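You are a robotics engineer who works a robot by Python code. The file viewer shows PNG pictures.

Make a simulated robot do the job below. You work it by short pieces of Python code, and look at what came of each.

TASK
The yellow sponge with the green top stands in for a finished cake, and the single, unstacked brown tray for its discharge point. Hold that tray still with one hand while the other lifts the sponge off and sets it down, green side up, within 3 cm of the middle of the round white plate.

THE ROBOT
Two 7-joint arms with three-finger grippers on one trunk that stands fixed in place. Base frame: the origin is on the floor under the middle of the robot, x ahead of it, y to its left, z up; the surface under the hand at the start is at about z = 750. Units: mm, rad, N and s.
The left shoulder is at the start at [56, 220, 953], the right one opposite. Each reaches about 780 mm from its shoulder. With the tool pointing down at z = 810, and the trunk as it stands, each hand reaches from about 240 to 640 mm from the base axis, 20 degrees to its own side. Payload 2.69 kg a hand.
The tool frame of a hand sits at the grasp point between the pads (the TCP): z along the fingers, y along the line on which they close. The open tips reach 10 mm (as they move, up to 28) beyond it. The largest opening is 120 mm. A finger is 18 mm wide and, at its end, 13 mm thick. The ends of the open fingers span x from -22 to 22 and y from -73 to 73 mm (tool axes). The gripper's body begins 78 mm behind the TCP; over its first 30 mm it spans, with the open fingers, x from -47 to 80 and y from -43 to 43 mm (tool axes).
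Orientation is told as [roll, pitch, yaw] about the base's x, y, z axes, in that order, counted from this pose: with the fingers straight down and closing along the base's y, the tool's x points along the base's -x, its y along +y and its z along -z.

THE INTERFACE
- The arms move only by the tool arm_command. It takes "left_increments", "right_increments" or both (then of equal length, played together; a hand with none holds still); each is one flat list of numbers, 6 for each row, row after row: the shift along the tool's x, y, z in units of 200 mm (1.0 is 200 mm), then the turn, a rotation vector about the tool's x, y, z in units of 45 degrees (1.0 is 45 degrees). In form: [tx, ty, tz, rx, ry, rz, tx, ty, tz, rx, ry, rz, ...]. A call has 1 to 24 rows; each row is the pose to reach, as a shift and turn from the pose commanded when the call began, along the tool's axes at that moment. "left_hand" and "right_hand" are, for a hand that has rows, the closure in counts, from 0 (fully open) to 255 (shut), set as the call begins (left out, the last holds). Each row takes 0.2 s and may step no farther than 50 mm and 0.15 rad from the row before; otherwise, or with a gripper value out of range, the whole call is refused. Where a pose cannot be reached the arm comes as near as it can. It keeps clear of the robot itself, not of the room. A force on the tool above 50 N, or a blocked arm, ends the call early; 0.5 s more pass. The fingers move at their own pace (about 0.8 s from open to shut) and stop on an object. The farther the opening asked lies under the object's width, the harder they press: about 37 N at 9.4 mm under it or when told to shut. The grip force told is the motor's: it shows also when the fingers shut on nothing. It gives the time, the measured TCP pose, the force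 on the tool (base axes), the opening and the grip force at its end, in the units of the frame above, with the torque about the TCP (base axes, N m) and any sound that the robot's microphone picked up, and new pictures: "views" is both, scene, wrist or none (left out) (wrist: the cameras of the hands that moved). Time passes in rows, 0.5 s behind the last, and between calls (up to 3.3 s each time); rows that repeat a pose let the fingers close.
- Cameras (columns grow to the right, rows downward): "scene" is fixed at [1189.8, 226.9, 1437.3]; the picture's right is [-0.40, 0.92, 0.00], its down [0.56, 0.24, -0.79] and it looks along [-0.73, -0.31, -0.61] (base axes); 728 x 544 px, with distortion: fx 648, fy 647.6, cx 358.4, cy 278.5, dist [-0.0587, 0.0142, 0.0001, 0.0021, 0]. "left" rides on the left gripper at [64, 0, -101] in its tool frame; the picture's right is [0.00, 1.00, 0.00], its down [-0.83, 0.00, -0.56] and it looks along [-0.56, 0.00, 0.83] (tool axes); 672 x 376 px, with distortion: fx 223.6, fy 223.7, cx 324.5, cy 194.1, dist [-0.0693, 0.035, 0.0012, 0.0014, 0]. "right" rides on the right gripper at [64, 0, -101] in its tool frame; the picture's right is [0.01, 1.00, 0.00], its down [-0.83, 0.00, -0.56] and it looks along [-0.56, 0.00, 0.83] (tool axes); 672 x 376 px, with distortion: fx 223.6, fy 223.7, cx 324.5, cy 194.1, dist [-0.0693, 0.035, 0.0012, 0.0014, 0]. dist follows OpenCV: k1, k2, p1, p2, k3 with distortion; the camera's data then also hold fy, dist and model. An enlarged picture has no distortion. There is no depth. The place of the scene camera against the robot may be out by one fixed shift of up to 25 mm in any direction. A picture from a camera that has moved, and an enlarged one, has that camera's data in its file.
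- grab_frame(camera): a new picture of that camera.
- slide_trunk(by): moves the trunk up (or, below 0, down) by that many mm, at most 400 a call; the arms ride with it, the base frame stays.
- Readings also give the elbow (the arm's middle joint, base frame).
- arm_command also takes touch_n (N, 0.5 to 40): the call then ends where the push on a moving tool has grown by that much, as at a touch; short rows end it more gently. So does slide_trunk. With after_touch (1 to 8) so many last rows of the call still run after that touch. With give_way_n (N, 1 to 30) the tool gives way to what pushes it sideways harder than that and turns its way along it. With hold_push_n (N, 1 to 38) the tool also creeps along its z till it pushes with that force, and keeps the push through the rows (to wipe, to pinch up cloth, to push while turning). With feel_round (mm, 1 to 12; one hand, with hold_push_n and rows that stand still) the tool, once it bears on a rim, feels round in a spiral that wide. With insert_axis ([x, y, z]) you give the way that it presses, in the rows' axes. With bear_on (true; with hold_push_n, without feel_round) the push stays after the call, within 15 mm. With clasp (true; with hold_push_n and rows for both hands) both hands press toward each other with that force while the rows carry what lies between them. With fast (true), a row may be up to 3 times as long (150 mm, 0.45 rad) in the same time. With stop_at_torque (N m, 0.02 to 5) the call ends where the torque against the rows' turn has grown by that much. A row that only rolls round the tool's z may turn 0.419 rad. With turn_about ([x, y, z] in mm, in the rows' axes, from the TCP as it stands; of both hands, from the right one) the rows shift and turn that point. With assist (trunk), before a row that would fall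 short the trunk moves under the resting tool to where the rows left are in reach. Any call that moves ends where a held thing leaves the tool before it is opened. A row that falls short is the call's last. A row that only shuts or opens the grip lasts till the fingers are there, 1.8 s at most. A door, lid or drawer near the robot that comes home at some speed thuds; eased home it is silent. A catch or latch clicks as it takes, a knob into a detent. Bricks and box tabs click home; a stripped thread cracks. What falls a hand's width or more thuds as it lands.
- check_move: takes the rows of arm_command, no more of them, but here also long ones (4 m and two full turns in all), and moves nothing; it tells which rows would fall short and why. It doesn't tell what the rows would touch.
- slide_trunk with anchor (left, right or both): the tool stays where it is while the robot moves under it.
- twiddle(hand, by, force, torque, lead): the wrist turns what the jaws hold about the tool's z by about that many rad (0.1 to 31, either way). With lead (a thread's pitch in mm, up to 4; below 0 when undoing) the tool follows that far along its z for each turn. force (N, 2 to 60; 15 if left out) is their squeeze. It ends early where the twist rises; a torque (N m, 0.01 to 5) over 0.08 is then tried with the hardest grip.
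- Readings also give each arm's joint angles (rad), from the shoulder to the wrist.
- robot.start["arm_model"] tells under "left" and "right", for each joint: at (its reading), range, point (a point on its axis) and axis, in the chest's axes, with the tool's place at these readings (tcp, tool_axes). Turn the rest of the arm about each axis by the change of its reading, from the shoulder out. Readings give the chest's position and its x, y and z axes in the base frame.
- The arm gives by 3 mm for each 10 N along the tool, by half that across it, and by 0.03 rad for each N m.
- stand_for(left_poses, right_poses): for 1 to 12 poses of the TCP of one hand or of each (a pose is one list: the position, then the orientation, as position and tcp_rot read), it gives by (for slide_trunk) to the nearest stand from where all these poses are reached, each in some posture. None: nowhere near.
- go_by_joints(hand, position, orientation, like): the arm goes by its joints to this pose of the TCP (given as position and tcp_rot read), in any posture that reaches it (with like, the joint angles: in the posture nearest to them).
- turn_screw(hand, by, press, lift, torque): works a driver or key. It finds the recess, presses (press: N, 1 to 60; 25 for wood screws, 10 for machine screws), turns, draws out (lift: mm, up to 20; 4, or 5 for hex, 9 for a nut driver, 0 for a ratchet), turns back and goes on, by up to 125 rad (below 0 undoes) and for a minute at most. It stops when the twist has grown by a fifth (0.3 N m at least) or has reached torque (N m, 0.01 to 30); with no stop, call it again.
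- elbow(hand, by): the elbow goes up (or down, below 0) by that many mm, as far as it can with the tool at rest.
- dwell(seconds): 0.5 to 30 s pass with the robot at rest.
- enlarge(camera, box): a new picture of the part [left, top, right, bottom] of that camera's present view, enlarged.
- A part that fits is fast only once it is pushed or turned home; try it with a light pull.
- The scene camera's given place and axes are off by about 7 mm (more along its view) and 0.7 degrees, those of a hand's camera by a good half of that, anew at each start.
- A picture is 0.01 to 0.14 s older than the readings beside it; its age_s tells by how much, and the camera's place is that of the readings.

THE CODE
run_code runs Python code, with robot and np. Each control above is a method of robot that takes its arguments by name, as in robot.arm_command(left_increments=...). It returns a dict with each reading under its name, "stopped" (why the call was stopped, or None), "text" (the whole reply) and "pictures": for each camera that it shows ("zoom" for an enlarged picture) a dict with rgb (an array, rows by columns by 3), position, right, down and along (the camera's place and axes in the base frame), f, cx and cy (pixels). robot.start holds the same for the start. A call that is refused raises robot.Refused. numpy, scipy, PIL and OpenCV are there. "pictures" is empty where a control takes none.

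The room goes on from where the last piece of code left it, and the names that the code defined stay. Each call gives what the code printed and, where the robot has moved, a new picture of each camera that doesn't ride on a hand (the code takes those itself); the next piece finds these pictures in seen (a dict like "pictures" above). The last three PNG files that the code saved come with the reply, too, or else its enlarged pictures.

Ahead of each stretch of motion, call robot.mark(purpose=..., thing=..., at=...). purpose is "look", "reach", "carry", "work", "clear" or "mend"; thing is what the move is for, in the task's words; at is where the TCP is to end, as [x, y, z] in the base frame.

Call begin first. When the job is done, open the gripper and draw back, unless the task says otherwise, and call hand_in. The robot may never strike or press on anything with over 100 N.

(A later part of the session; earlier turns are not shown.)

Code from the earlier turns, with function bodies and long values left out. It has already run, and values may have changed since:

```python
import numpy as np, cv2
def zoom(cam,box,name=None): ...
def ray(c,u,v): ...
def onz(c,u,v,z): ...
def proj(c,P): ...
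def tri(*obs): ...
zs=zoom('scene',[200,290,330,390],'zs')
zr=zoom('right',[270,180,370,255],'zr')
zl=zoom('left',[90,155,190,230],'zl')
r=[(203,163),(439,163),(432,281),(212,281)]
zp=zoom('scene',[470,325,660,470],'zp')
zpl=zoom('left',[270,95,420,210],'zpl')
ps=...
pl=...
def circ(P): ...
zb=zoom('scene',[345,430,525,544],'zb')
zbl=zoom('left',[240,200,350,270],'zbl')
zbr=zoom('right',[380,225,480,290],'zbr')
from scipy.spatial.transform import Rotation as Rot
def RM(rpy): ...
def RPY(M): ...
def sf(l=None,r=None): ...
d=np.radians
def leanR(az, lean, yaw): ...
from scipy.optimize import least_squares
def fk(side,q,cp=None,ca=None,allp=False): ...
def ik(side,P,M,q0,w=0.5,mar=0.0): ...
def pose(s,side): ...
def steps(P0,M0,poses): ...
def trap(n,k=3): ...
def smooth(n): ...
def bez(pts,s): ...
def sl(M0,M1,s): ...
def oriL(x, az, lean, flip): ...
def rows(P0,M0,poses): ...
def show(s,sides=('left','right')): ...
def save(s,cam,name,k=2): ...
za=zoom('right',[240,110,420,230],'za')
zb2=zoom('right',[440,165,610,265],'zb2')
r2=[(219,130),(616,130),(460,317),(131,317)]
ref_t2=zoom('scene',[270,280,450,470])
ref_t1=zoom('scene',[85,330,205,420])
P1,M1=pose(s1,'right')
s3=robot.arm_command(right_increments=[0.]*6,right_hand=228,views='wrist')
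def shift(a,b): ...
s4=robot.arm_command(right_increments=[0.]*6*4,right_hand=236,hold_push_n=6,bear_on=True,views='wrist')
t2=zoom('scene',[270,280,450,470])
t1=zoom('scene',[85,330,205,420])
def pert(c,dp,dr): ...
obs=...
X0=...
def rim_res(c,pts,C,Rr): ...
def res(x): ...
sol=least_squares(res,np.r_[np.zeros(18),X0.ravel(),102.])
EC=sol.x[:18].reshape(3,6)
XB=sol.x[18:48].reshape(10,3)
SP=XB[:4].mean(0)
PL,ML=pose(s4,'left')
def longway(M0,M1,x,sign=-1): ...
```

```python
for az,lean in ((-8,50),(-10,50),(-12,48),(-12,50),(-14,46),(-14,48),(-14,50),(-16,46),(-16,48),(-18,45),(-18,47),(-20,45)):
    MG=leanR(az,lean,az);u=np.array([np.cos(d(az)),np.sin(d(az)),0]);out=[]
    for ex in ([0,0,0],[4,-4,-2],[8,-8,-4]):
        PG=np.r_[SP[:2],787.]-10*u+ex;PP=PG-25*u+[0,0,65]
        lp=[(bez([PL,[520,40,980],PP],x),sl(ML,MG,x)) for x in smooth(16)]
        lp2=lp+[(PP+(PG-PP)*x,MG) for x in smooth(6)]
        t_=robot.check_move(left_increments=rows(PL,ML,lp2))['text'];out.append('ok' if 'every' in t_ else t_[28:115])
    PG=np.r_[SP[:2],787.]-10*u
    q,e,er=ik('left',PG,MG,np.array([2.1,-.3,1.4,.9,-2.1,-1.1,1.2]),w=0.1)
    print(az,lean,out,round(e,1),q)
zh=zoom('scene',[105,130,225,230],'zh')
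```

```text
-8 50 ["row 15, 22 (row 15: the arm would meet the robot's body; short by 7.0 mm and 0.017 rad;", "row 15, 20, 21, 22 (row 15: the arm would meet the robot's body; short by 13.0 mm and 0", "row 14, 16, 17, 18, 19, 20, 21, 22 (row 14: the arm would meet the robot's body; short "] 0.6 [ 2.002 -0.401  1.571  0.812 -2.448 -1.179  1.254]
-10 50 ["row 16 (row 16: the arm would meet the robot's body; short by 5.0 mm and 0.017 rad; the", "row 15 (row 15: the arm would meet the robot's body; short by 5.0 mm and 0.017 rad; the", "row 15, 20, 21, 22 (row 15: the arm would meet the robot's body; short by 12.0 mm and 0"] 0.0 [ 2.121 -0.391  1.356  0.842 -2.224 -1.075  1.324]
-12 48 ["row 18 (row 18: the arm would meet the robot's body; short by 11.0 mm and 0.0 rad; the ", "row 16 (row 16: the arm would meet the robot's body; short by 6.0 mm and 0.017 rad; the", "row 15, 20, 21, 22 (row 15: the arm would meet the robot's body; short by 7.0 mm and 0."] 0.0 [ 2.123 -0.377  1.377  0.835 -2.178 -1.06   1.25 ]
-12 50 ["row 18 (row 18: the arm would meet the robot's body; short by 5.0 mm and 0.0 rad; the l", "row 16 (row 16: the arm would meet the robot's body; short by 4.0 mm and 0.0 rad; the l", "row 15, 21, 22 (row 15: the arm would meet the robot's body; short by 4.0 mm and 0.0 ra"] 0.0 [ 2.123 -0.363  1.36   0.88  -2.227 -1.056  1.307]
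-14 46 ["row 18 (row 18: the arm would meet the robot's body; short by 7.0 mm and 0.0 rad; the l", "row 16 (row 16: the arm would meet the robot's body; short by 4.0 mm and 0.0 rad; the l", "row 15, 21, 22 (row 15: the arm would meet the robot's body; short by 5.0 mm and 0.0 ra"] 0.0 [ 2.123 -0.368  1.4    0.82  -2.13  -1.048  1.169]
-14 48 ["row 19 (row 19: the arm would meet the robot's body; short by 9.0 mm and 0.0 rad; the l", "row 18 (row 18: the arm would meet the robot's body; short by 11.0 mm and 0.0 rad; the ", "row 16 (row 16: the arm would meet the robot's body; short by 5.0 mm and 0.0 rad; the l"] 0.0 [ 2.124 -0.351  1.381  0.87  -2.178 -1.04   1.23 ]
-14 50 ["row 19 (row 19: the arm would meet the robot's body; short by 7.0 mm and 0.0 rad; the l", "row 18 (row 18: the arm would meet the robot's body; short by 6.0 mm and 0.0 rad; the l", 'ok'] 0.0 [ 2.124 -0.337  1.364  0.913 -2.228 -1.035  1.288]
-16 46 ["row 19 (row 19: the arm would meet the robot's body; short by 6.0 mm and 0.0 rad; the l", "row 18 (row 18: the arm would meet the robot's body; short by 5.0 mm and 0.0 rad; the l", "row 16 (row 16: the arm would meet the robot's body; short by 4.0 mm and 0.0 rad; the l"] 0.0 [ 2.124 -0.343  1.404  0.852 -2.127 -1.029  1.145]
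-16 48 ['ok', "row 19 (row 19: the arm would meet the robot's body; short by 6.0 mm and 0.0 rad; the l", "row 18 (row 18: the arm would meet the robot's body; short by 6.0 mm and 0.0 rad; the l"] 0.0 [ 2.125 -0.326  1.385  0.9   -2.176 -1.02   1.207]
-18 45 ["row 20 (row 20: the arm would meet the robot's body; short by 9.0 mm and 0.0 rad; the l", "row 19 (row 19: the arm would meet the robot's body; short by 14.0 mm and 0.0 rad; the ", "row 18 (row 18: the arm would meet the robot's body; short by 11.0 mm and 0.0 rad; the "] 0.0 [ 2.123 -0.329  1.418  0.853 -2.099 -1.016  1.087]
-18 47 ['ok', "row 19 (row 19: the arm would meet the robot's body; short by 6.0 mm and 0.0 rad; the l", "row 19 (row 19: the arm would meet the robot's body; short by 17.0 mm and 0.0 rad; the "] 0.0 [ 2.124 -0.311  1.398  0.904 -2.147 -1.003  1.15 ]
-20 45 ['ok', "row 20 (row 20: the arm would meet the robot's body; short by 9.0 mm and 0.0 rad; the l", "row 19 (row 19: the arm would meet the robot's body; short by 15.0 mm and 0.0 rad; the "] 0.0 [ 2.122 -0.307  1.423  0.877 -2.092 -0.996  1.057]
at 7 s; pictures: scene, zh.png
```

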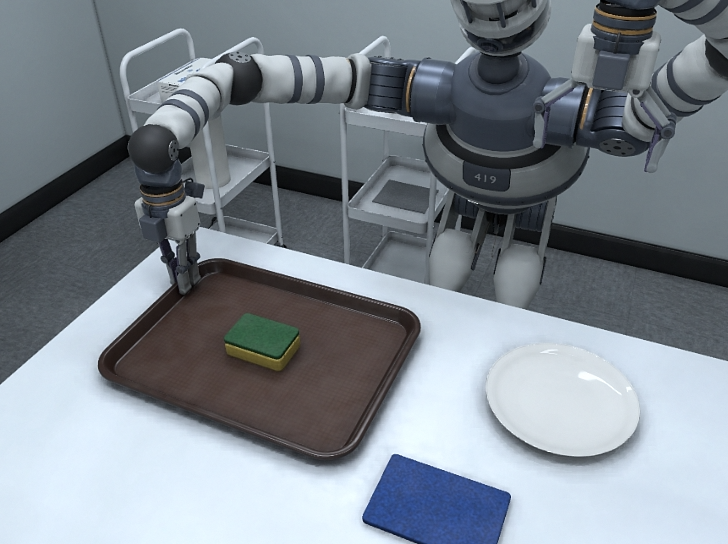

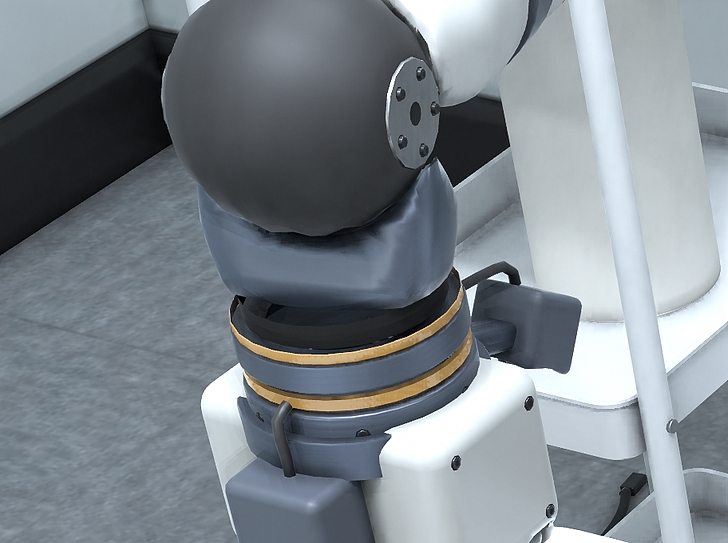

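```python
CP=np.array(s4['chest position']);CA=np.array(s4['chest axes']).T
qL=np.array(s4['left_joint angles'])
AZ,LEAN=-15,49
MG=leanR(AZ,LEAN,AZ);u=np.array([np.cos(d(AZ)),np.sin(d(AZ)),0])
PG=np.r_[SP[:2],787.]-10*u;PP=PG-22*u+[0,0,62]
print(PG,PP,RPY(MG))
for nm,P in (('grasp',PG),('pre',PP)):
  for q3 in (1.0,1.2,1.4,1.6,1.8,2.0):
    def f(q):
        p,m=fk('left',q);return np.r_[p-P,200*Rot.from_matrix(m@MG.T).as_rotvec(),100*(q[2]-q3)]
    q=least_squares(f,np.array([2.1,-.3,q3,.9,-2.1,-1.1,1.2])).x
    print(nm,q,fk('left',q,allp=True)[2][3].round())
    if nm=='pre' and q3==1.6: qP=q
for x in np.linspace(0,1,9):
    p,m,pts=fk('left',qL+(qP-qL)*x,allp=True);print(round(x,2),p.round(),m[:,2].round(2),'elbow',pts[3].round(),'wrist',pts[5].round())
print(fk('right',np.array(s4['right_joint angles']),allp=True)[2].round())
```

```text
[ 600.397 -185.551  787.   ] [ 579.147 -179.857  849.   ] [-0.    -0.855 -0.262]
grasp [ 2.333 -0.412  1.     0.9   -1.825 -0.826  1.361] [ 308.   82. 1004.]
grasp [ 2.226 -0.362  1.2    0.9   -2.027 -0.938  1.307] [317.  93. 983.]
grasp [ 2.114 -0.333  1.4    0.9   -2.22  -1.038  1.233] [322.  99. 959.]
grasp [ 2.    -0.325  1.6    0.9   -2.41  -1.125  1.143] [322. 101. 934.]
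grasp [ 1.885 -0.339  1.8    0.9   -2.602 -1.195  1.04 ] [318.  98. 910.]
grasp [ 1.775 -0.375  2.     0.9   -2.798 -1.245  0.926] [309.  90. 887.]
pre [ 2.563 -0.37   1.     1.067 -1.659 -0.842  1.38 ] [ 294.   93. 1063.]
pre [ 2.434 -0.309  1.2    1.068 -1.874 -0.986  1.344] [ 311.  107. 1039.]
pre [ 2.3   -0.273  1.4    1.068 -2.074 -1.118  1.279] [ 322.  115. 1010.]
pre [ 2.164 -0.263  1.6    1.068 -2.27  -1.236  1.192] [328. 117. 979.]
pre [ 2.028 -0.28   1.8    1.068 -2.471 -1.335  1.085] [328. 114. 947.]
pre [ 1.895 -0.324  2.     1.068 -2.68  -1.413  0.961] [322. 104. 917.]
0.0 [ 417.  199. 1065.] [ 0. -0. -1.] elbow [ 228.  342. 1154.] wrist [ 416.  199. 1286.]
0.12 [ 464.  171. 1037.] [ 0.11  0.08 -0.99] elbow [ 254.  315. 1145.] wrist [ 440.  153. 1255.]
0.25 [ 506.  139. 1007.] [ 0.22  0.15 -0.97] elbow [ 278.  287. 1130.] wrist [ 458.  107. 1220.]
0.38 [542. 101. 977.] [ 0.33  0.18 -0.93] elbow [ 298.  259. 1110.] wrist [ 470.   62. 1182.]
0.5 [571.  56. 947.] [ 0.44  0.17 -0.88] elbow [ 315.  230. 1087.] wrist [ 474.   18. 1142.]
0.62 [590.   4. 918.] [ 0.54  0.13 -0.83] elbow [ 326.  201. 1062.] wrist [ 471.  -24. 1101.]
0.75 [599. -53. 891.] [ 0.63  0.05 -0.78] elbow [ 332.  173. 1034.] wrist [ 460.  -64. 1062.]
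0.88 [ 595. -116.  868.] [ 0.69 -0.06 -0.72] elbow [ 333.  145. 1006.] wrist [ 442. -102. 1026.]
1.0 [ 579. -180.  849.] [ 0.73 -0.2  -0.66] elbow [328. 117. 979.] wrist [ 419. -137.  994.]
[[  56. -154.  952.]
 [  56. -220.  952.]
 [ 113. -283.  971.]
 [ 267. -413. 1011.]
 [ 357. -422. 1015.]
 [ 535. -384. 1008.]
 [ 535. -384.  953.]]
at 7 s; pictures: none, as the robot has not moved
```

```python
robot.mark(purpose='reach',thing='yellow sponge with the green top',at=[float(x) for x in PG.round()])
s5=robot.go_by_joints(hand='left',position=[float(x) for x in PP],orientation=[float(x) for x in RPY(MG)],like=[2.19,-0.263,1.56,1.068,-2.23,-1.21,1.21])
print(s5['text'])
g=robot.grab_frame(camera='left');CL1=g['pictures']['left'];save(g,'left','l1')
t2=zoom('scene',[270,400,400,470]); t1=zoom('scene',[85,330,205,420])
print('tray shift mm approx',shift(ref_t1,t1))
zl1=zoom('left',[170,40,490,220],'zl1')
```

```text
time_s: 8.6
left_position: [578.6, -179.8, 850.3]
left_tcp_rot: [-0.003, -0.857, -0.259]
left_contact_force: [-0.9, -0.6, -0.6]
left_moment: [0.04, 0.01, -0.03]
left_gripper_width: 120.0
left_grasp_force: 0.1
left_joint angles: [2.265, -0.265, 1.454, 1.077, -2.131, -1.154, 1.265]
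left_elbow: [322.1, 114.9, 1001.3]
right_position: [536.0, -384.5, 786.5]
right_tcp_rot: [0.003, -0.001, -0.003]
right_contact_force: [-1.0, 0.0, 6.8]
right_still pressing with: 6
right_moment: [0.05, -0.01, -0.02]
right_gripper_width: 14.7
right_grasp_force: 20.6
right_joint angles: [2.395, 0.813, 1.161, 1.075, -1.293, -1.527, 0.213]
right_elbow: [264.3, -412.3, 1010.8]
trunk travel left (down, up): [-325.0, 113.0]
chest position: [38.1, 0.5, 960.8]
chest axes: [[0.8785, -0.0002, -0.4777], [0.0001, 1.0, -0.0003], [0.4777, 0.0002, 0.8785]]
tray shift mm approx (array([0.893, 0.261], dtype=float32), 1.0)
at 9 s; pictures: scene, l1.png, zl1.png
```

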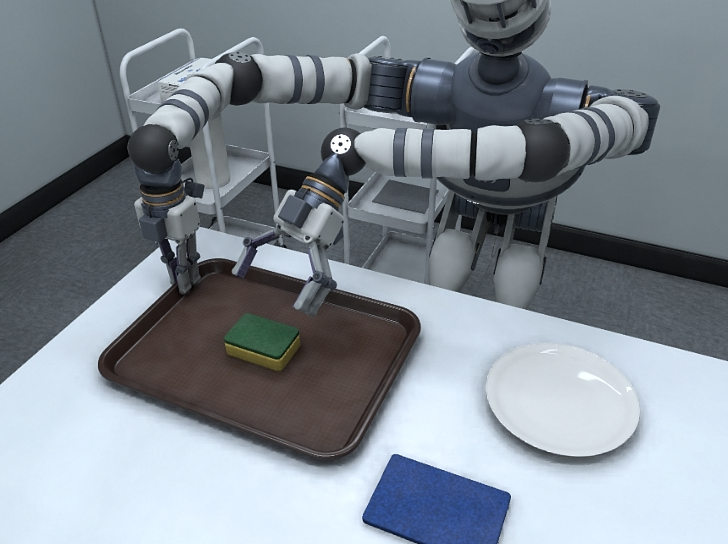

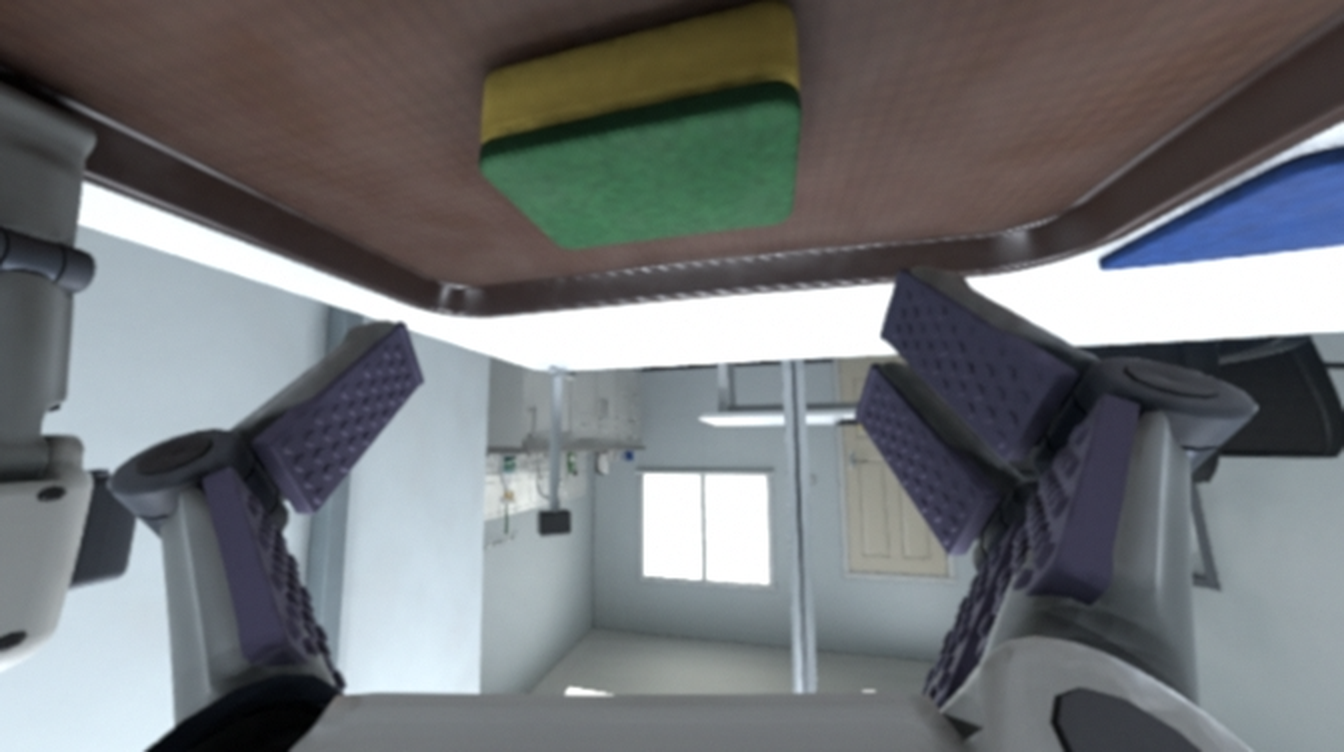

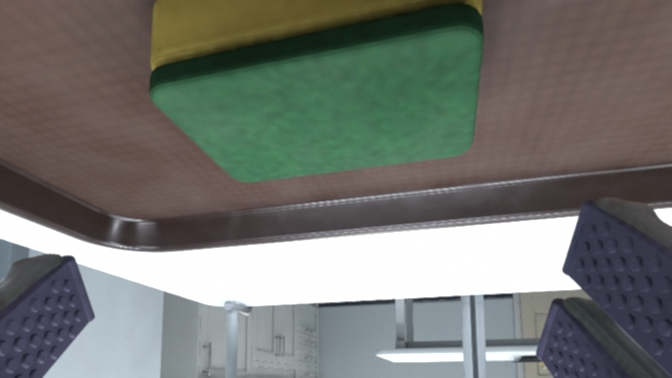

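```python
P5,M5=pose(s5,'left')
obs2=[o for o in obs]+[(2,zl1,i,p) for i,p in enumerate([(146,88),(480,21),(472,154),(240,183)])]+[(2,CL1,4,(482/2-.25,72/2-.25))]
fp=np.array([(403,323),(424,379),(902,271),(880,336),(876,365),(855,416)])/2-.25
def fing(c):
    out=[]
    for p in fp:
        o,r_=ray(c,*p);o=M5.T@(o-P5);r_=M5.T@r_;out.append(o+r_*(10-o[2])/r_[2])
    return np.array(out)
print(fing(CL1).round(1))
obs_old=obs;obs=obs2
def res2(x):
    E=x[:18].reshape(3,6);q=fing(pert(CL1,E[2,:3],E[2,3:]/1000))
    return np.r_[res(x),(q[:2,1].mean()+q[2:,1].mean())/2/0.5,q[:,0].mean()/1.0,(q[2:,1].mean()-q[:2,1].mean()-120)/2.0]
sol2=least_squares(res2,sol.x)
EC=sol2.x[:18].reshape(3,6);XB=sol2.x[18:48].reshape(10,3)
print(EC.round(1));print(XB.round(1),sol2.x[48],np.sqrt(np.mean(sol2.fun**2)))
cl=pert(CL1,EC[2,:3],EC[2,3:]/1000);print(fing(cl).round(1))
zc1=pert(zl1,EC[2,:3],EC[2,3:]/1000)
C4=np.array([onz(zc1,*p,XB[:4,2].mean()) for p in [(146,88),(480,21),(472,154),(240,183)]]);print(C4.round(1),C4.mean(0))
SP=XB[:4].mean(0);print(SP)
for z in (786,):
    PG=np.r_[SP[:2],z]-10*u
    print(PG,[(MG.T@(c_-PG)).round(1) for c_ in XB[:4]])
    lp=[(bez([PP,PG-4*u+[0,0,25],PG],x),MG) for x in smooth(7)]
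    print(robot.check_move(left_increments=rows(PP,MG,lp))['text'])
```

```text
[[ 13.9 -67.9  10. ]
 [ -4.4 -67.2  10. ]
 [ 27.6  64.6  10. ]
 [  9.   64.   10. ]
 [ -0.4  65.4  10. ]
 [-18.8  63.8  10. ]]
[[-1.1 10.3 11.2 -6.8 -8.8  1.8]
 [ 2.4 -1.8 -0.8 -1.5  7.2  1.5]
 [ 0.6  2.6  9.8  2.3  4.3  1.5]]
[[ 579.9 -234.8  781.5]
 [ 579.  -140.3  782.3]
 [ 644.7 -139.   782.1]
 [ 644.4 -233.7  782. ]
 [ 579.4 -233.4  752.1]
 [ 579.5 -141.   752.3]
 [ 712.9   58.3  754.7]
 [ 812.8   59.1  756.1]
 [ 712.8  208.4  756.8]
 [ 545.2  234.5  768.9]] 100.18596940135798 0.6430017738288266
[[  9.7 -62.4  10. ]
 [ -7.4 -61.7  10. ]
 [ 22.5  61.9  10. ]
 [  5.   61.3  10. ]
 [ -3.8  62.6  10. ]
 [-21.1  61.2  10. ]]
[[ 579.4 -233.4  782. ]
 [ 579.1 -140.2  782. ]
 [ 645.8 -138.8  782. ]
 [ 645.3 -235.   782. ]] [ 612.381 -186.855  781.988]
[ 612.029 -186.952  781.988]
[ 602.37  -184.363  786.   ] [array([  9.1, -54.5,  -3.5]), array([ 25. ,  36.5, -23.2]), array([-16.2,  54.7,  24.6]), array([-32. , -36.8,  42.9])]
every row is in reach
at 9 s; pictures: scene
```

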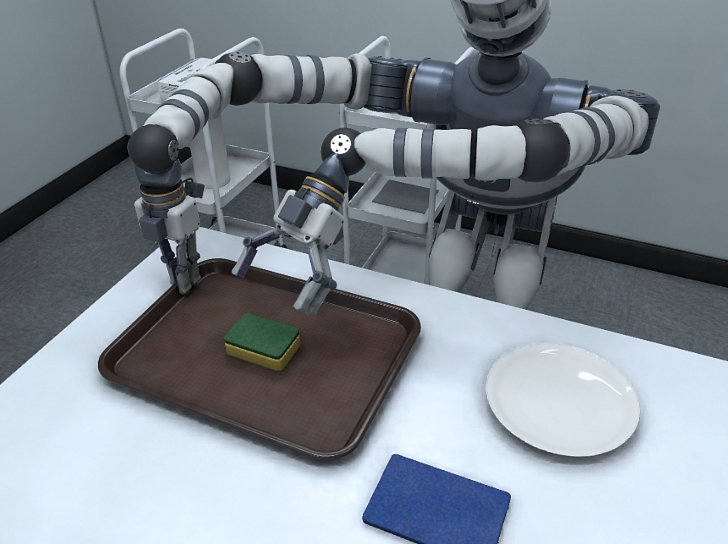

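```python
PG=np.r_[SP[:2],785.]-10*u
lp=[(bez([PP,PG-4*u+[0,0,25],PG],x),MG) for x in smooth(8)]
print(steps(PP,MG,lp))
robot.mark(purpose='reach',thing='yellow sponge with the green top',at=[float(x) for x in PG.round()])
s6=robot.arm_command(left_increments=rows(PP,MG,lp),views='wrist')
show(s6);print(PG,RPY(MG));save(s6,'left','l2')
zg=zoom('scene',[200,250,350,390],'zg')
```

```text
(np.float64(13.156963052502563), 0.0)
t 10.6 stopped None chest [38.1, 0.4, 964.9]
left [603.0, -182.6, 784.3] [-0.004, -0.858, -0.261] F [-0.3, -0.8, -0.2] M [0.01, 0.01, 0.02] w 120.0 g 0.0 
    q [2.107, -0.328, 1.377, 0.901, -2.217, -1.018, 1.244] elbow [324.5, 97.8, 963.3]
right [536.0, -384.5, 786.5] [0.003, -0.002, -0.004] F [-0.4, -0.9, 4.2] M [0.04, -0.07, 0.05] w 14.7 g 21.2 
    q [2.384, 0.812, 1.155, 1.073, -1.29, -1.52, 0.211] elbow [267.6, -414.5, 1013.9]
[ 602.37  -184.363  785.   ] [-0.    -0.855 -0.262]
at 11 s; pictures: scene, l2.png, zg.png
```

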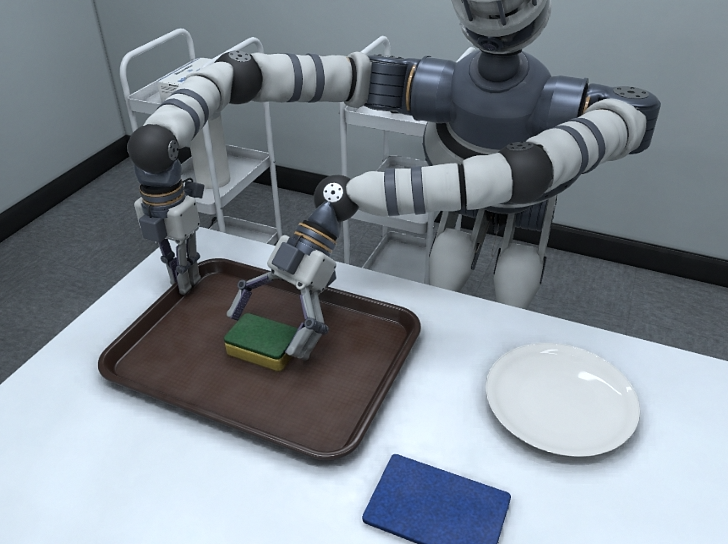

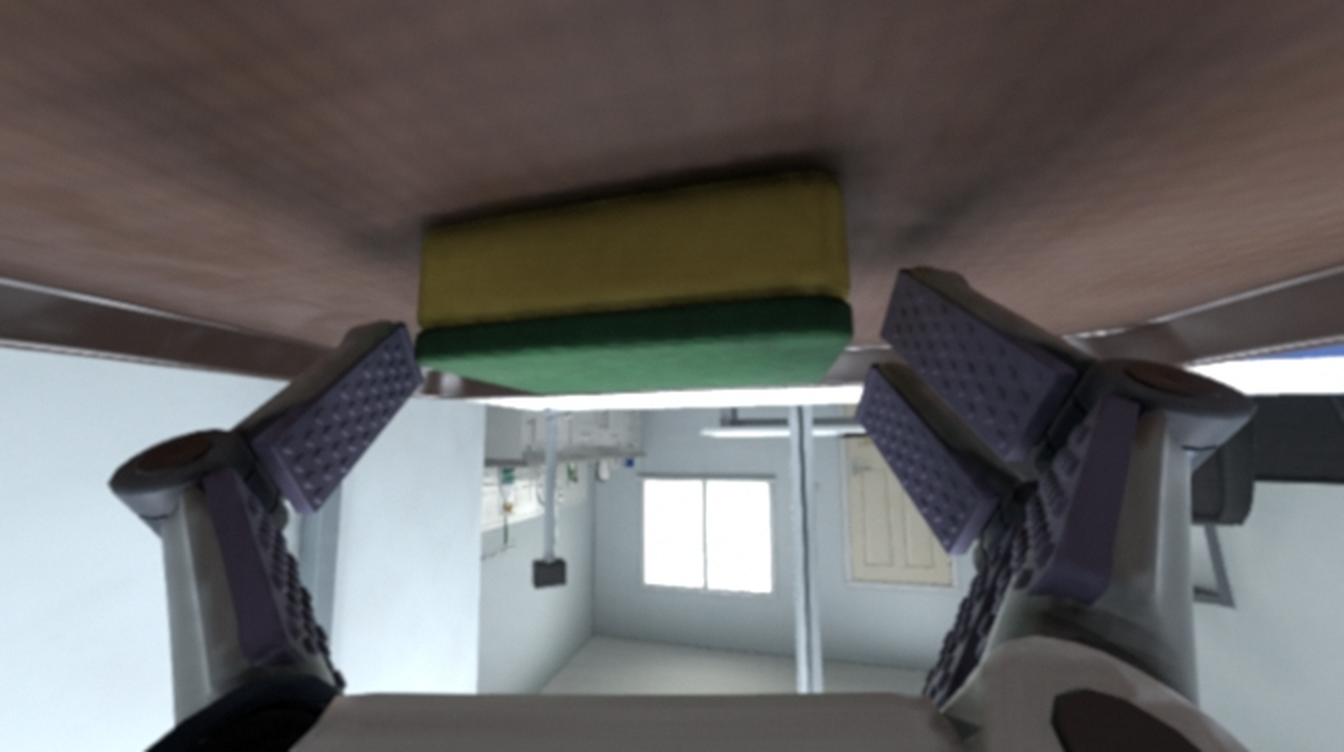

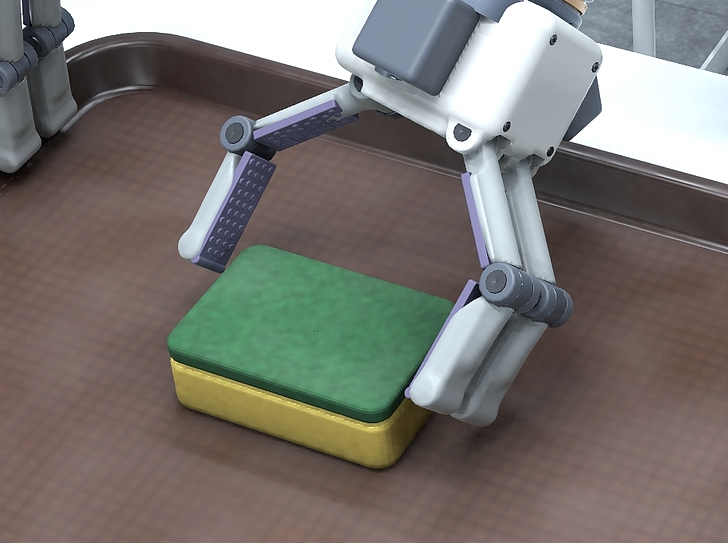

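```python
robot.mark(purpose='reach',thing='yellow sponge with the green top',at=[float(x) for x in PG.round()])
s7=robot.arm_command(left_increments=[0.]*12,left_hand=64,views='wrist')
show(s7);save(s7,'left','l3')
zg=zoom('scene',[200,250,350,390],'zg')
zr4=zoom('right',[430,150,672,330],'zr4')
```

```text
t 11.9 stopped None chest [37.9, 0.5, 964.9]
left [602.1, -183.3, 785.2] [-0.004, -0.858, -0.26] F [-1.5, -0.3, 0.2] M [0.0, 0.0, -0.01] w 90.5 g 2.6 
    q [2.108, -0.326, 1.377, 0.904, -2.218, -1.019, 1.246] elbow [324.9, 101.2, 962.7]
right [536.0, -384.5, 786.5] [0.003, -0.002, -0.004] F [1.2, -0.8, 7.3] M [0.12, 0.03, 0.01] w 14.7 g 20.8 
    q [2.386, 0.812, 1.154, 1.073, -1.288, -1.518, 0.211] elbow [267.6, -414.5, 1013.9]
at 12 s; pictures: scene, l3.png, zg.png, zr4.png
```

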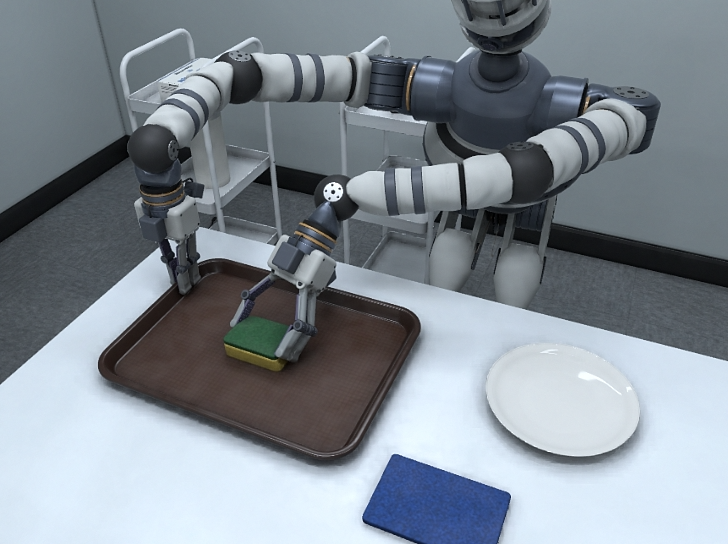

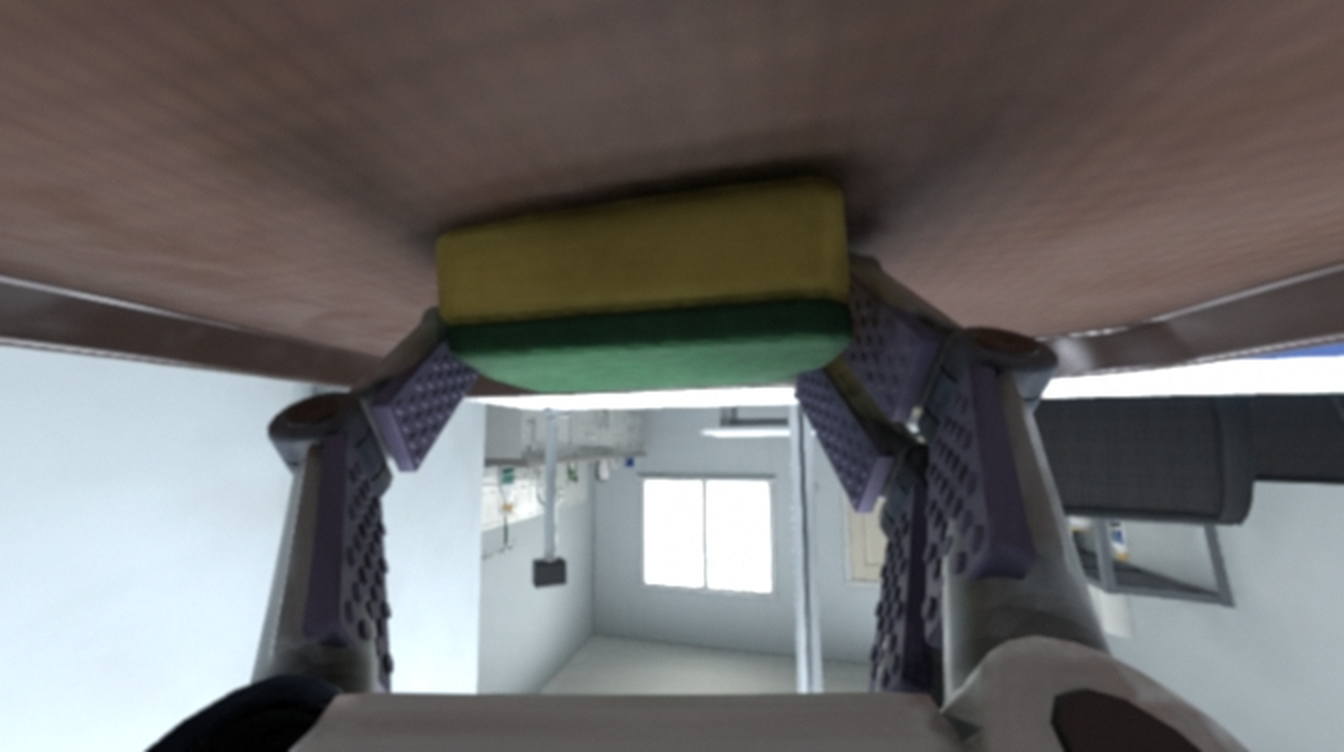

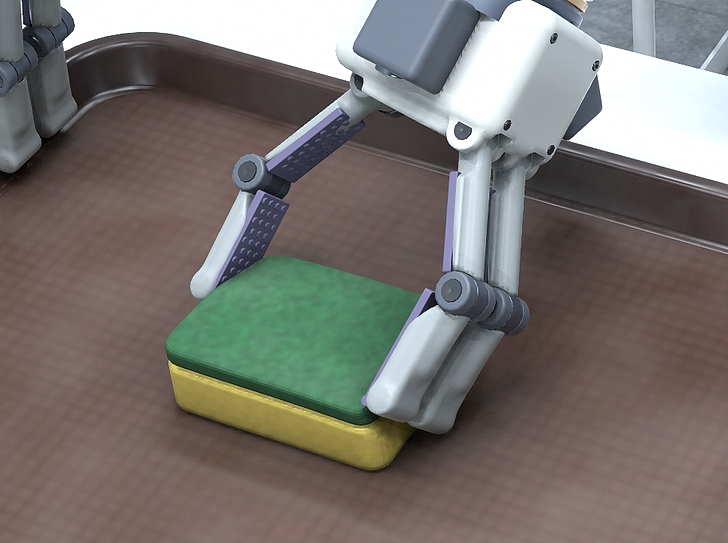

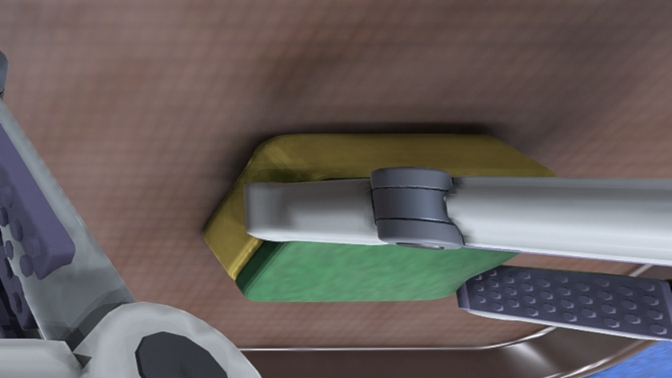

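```python
robot.mark(purpose='reach',thing='yellow sponge with the green top',at=[float(x) for x in PG.round()])
s8=robot.arm_command(left_increments=[0.]*6,left_hand=82,views='wrist')
show(s8);save(s8,'left','l4')
zg=zoom('scene',[200,270,330,390],'zg')
zr4=zoom('right',[430,150,672,330],'zr4')
```

```text
t 12.9 stopped None chest [37.8, 0.5, 965.0]
left [602.8, -183.2, 785.6] [-0.004, -0.86, -0.261] F [-1.2, 0.6, 2.8] M [-0.01, -0.01, 0.03] w 81.7 g 4.6 
    q [2.108, -0.328, 1.377, 0.904, -2.217, -1.018, 1.246] elbow [319.0, 99.7, 960.0]
right [536.0, -384.5, 786.5] [0.003, -0.002, -0.004] F [1.0, -1.1, 7.1] M [0.07, -0.17, -0.01] w 14.7 g 20.9 
    q [2.386, 0.81, 1.154, 1.072, -1.288, -1.518, 0.211] elbow [265.2, -412.7, 1011.8]
at 13 s; pictures: scene, l4.png, zg.png, zr4.png
```

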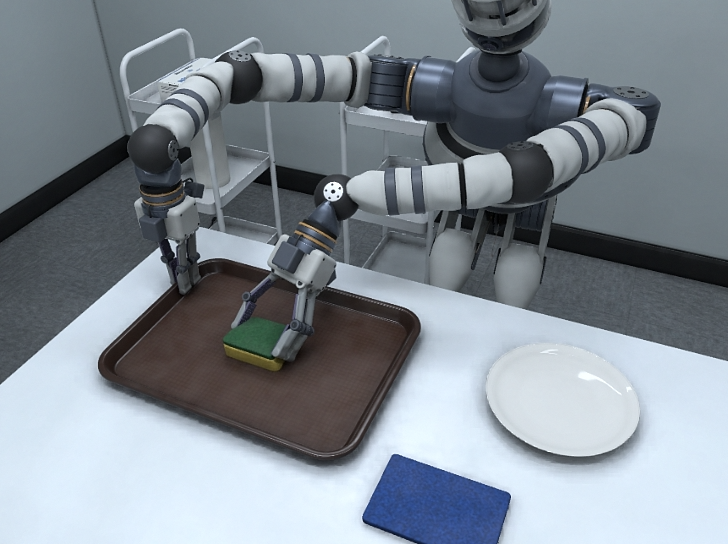

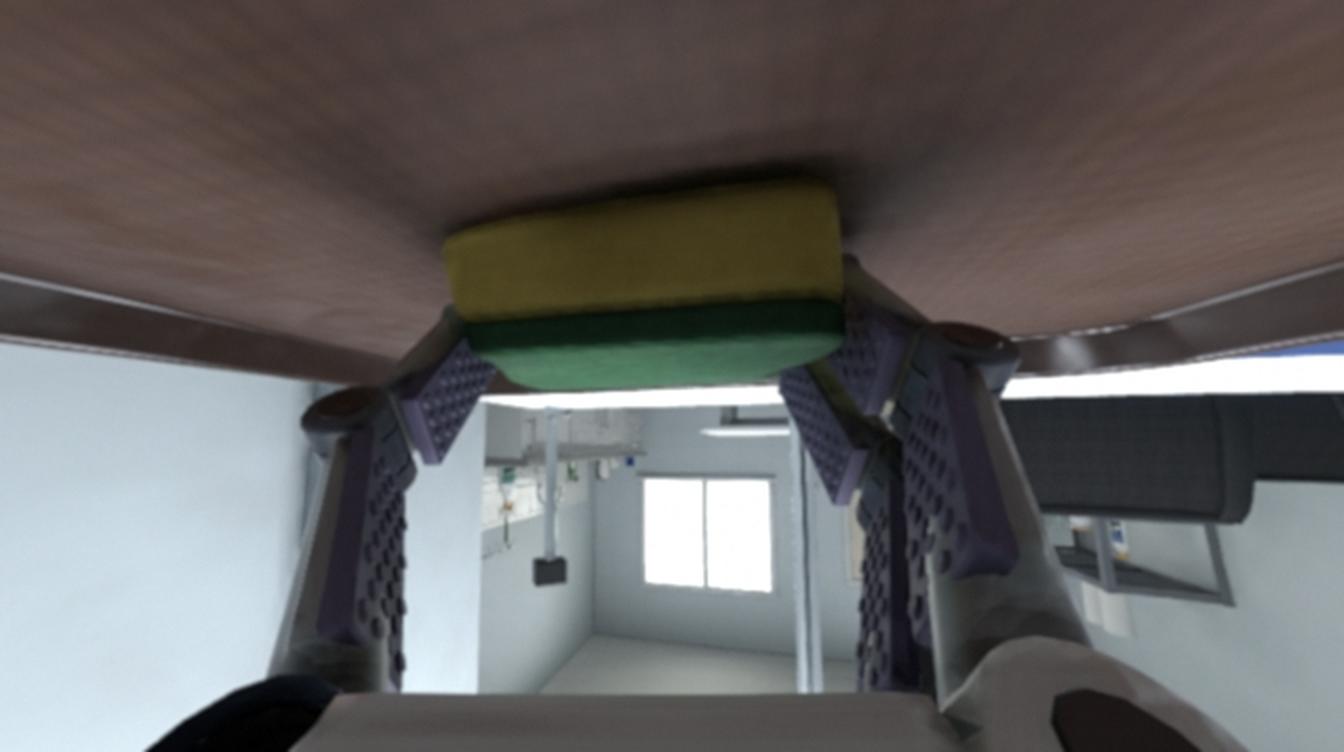

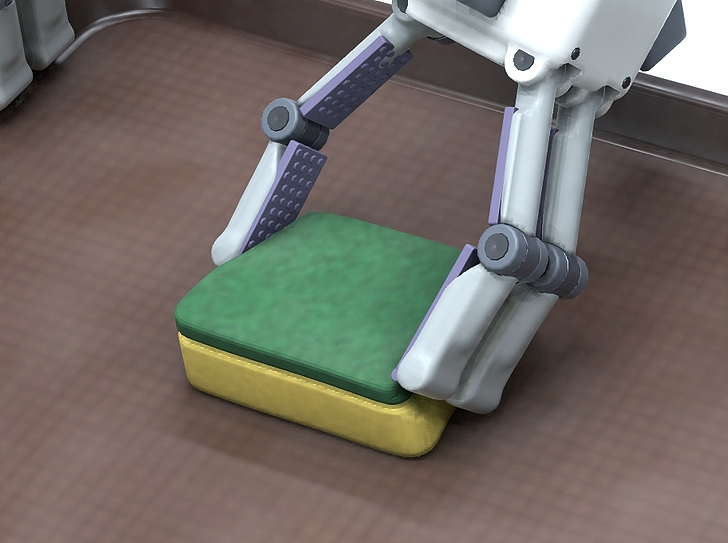

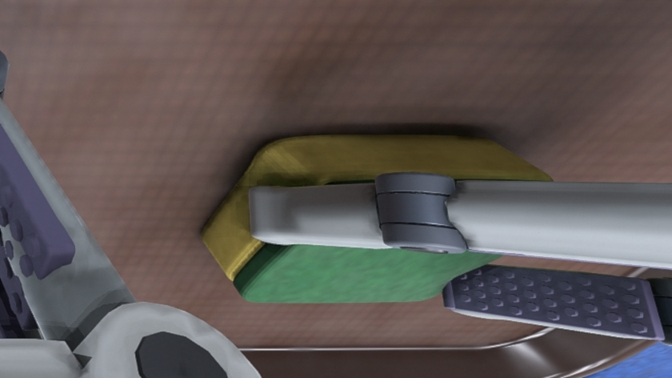

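```python
PLATE=XB[9].copy()
PA=np.r_[PLATE[:2],812.]-10*u
ctrl=[PG,PG+[-4,4,85],[575,-120,870],[545,140,870],PA+[0,-6,70],PA]
ss=np.linspace(0,1,400);pts=np.array([bez(ctrl,x) for x in ss]);cum=np.r_[0,np.cumsum(np.linalg.norm(np.diff(pts,axis=0),axis=1))]
def minjerk(n):
    t=np.arange(1,n+1)/n;return 0.5*(t*t*(3-2*t))+0.5*(10*t**3-15*t**4+6*t**5)
lp=[(bez(ctrl,np.interp(x*cum[-1],cum,ss)),MG) for x in minjerk(22)]
print(np.array([p for p,_ in lp]).round(),steps(PG,MG,lp))
c=robot.check_move(left_increments=rows(PG,MG,lp+[(PA-[0,0,28],MG)]));print(c['text'])
q=np.array(s8['left_joint angles'])
for p,m in lp: q,e,er=ik('left',p,m,q)
print(q,fk('left',q,allp=True)[2].round())
assert 'every row' in c['text']
robot.mark(purpose='carry',thing='yellow sponge with the green top',at=[float(PA[0].round()),float(PA[1].round()),789.])
s9=robot.arm_command(left_increments=rows(PG,MG,lp),views='wrist')
show(s9);print(PA);save(s9,'left','l5')
t1=zoom('scene',[85,330,205,420]);print('tray shift mm approx',shift(ref_t1,t1))
zp2=zoom('scene',[470,300,660,470],'zp2')
```

```text
[[ 602. -184.  787.]
 [ 602. -184.  792.]
 [ 601. -182.  802.]
 [ 599. -177.  816.]
 [ 596. -166.  832.]
 [ 591. -146.  844.]
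 [ 585. -120.  853.]
 [ 579.  -89.  859.]
 [ 574.  -55.  863.]
 [ 568.  -19.  866.]
 [ 562.   18.  867.]
 [ 557.   55.  868.]
 [ 552.   91.  868.]
 [ 548.  125.  866.]
 [ 544.  157.  863.]
 [ 541.  184.  858.]
 [ 538.  207.  851.]
 [ 537.  224.  841.]
 [ 536.  233.  829.]
 [ 536.  236.  819.]
 [ 536.  237.  814.]
 [ 536.  237.  812.]] (np.float64(37.40963452514667), 0.0)
every row is in reach
[ 2.267  1.174  1.357  2.116 -2.172 -0.885  0.928] [[ 56. 155. 952.]
 [ 56. 221. 952.]
 [ 89. 301. 958.]
 [192. 479. 973.]
 [266. 426. 969.]
 [375. 280. 957.]
 [415. 269. 921.]]
t 17.6 stopped None chest [38.7, 0.0, 960.0]
left [535.9, 237.9, 812.1] [0.005, -0.857, -0.261] F [-0.1, 0.4, 0.4] M [-0.01, 0.01, 0.01] w 81.3 g 2.9 
    q [2.3, 1.175, 1.325, 2.121, -2.176, -0.881, 0.941] elbow [193.6, 477.6, 974.1]
right [536.0, -384.4, 786.5] [0.005, -0.002, -0.002] F [0.3, -1.9, 6.3] M [0.2, 0.18, 0.04] w 14.7 g 21.2 
    q [2.405, 0.813, 1.15, 1.077, -1.285, -1.527, 0.211] elbow [266.6, -414.7, 1014.1]
[535.519 237.081 812.   ]
tray shift mm approx (array([1.016, 0.267], dtype=float32), 1.0)
at 18 s; pictures: scene, l5.png, zp2.png
```

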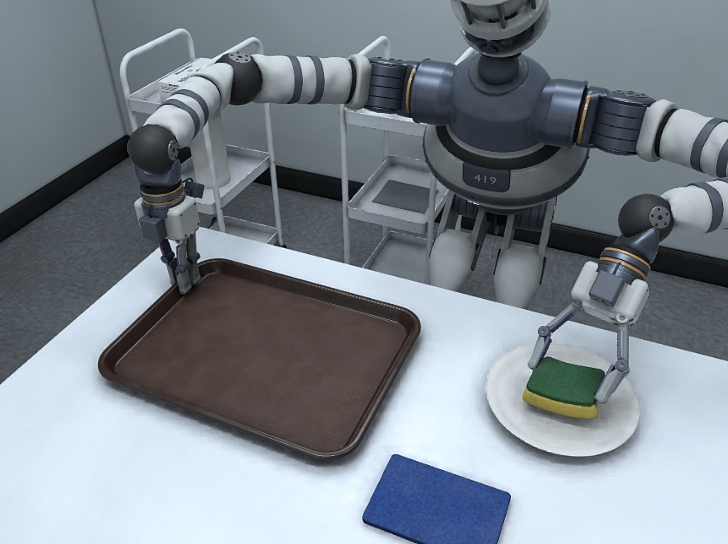

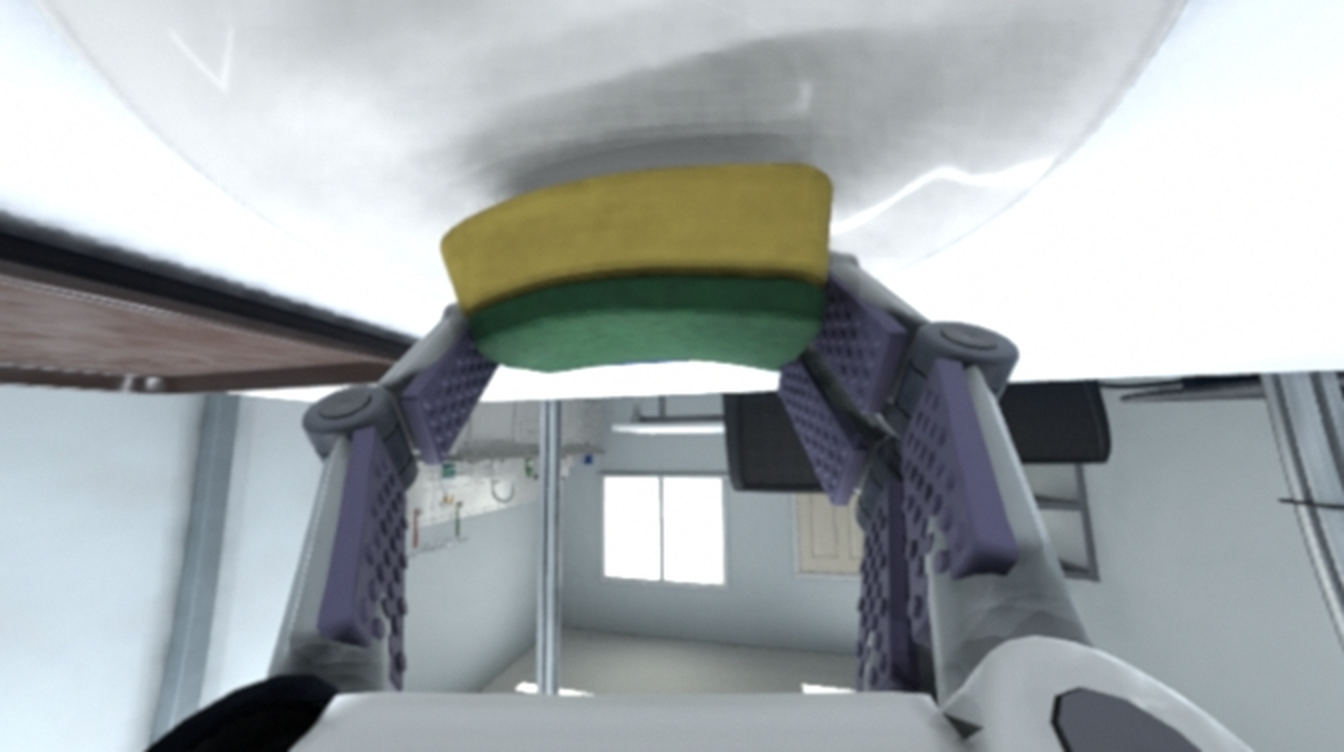

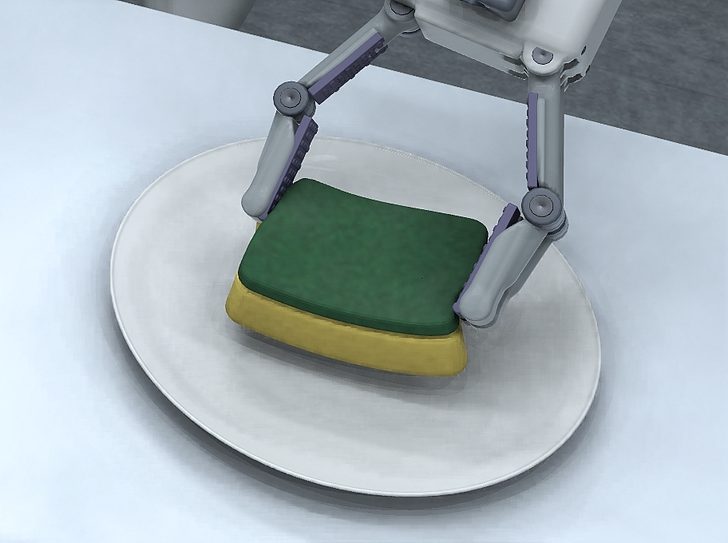

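```python
cs=pert(zp2,EC[0,:3],EC[0,3:]/1000)
top=np.array([onz(cs,*p,808) for p in ((296,176),(492,220),(455,330),(234,280))]);print(top.round(1),top.mean(0),'plate',PLATE)
off=PLATE[:2]-top.mean(0)[:2];print('offset',off)
assert np.linalg.norm(off)<10
PD=np.r_[PA[:2],785.]
lp=[(PA+(PD-PA)*x,MG) for x in np.linspace(0,1,8)[1:]]
robot.mark(purpose='carry',thing='yellow sponge with the green top',at=[float(PA[0].round()),float(PA[1].round()),789.])
s10=robot.arm_command(left_increments=rows(PA,MG,lp),touch_n=2.0,views='wrist')
show(s10);print(s10['text'][:300]);save(s10,'left','l6')
zp3=zoom('scene',[470,300,660,470],'zp3')
```

```text
[[522.9 201.1 808. ]
 [516.7 280.6 808. ]
 [583.9 274.6 808. ]
 [592.1 189.7 808. ]] [553.891 236.51  808.   ] plate [545.178 234.493 768.898]
offset [-8.713 -2.018]
t 19.6 stopped stopped in row 7 (left hand): the force on the tool changed by as much as was asked; the commanded pose now lies on the row's line, as far along as the tool got chest [38.6, 0.0, 960.0]
left [535.1, 236.7, 792.0] [0.003, -0.857, -0.26] F [0.0, -0.7, 1.7] M [0.0, -0.03, 0.01] w 81.6 g 3.6 
    q [2.255, 1.169, 1.302, 2.117, -2.251, -0.848, 0.986] elbow [196.2, 476.6, 967.2]
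right [536.0, -384.4, 786.6] [0.005, -0.002, -0.004] F [0.6, -1.5, 5.3] M [0.25, 0.17, 0.01] w 14.7 g 20.4 
    q [2.405, 0.812, 1.15, 1.075, -1.285, -1.527, 0.211] elbow [266.6, -414.7, 1014.1]
time_s: 19.6
left_position: [535.1, 236.7, 792.0]
left_tcp_rot: [0.003, -0.857, -0.26]
left_contact_force: [0.0, -0.7, 1.7]
left_moment: [0.0, -0.03, 0.01]
left_gripper_width: 81.6
left_grasp_force: 3.6
left_joint angles: [2.255, 1.169, 1.302, 2.117, -2.251, -0.848, 0.986]
left_elbow: [196.2, 476.6,
at 20 s; pictures: scene, l6.png, zp3.png
```

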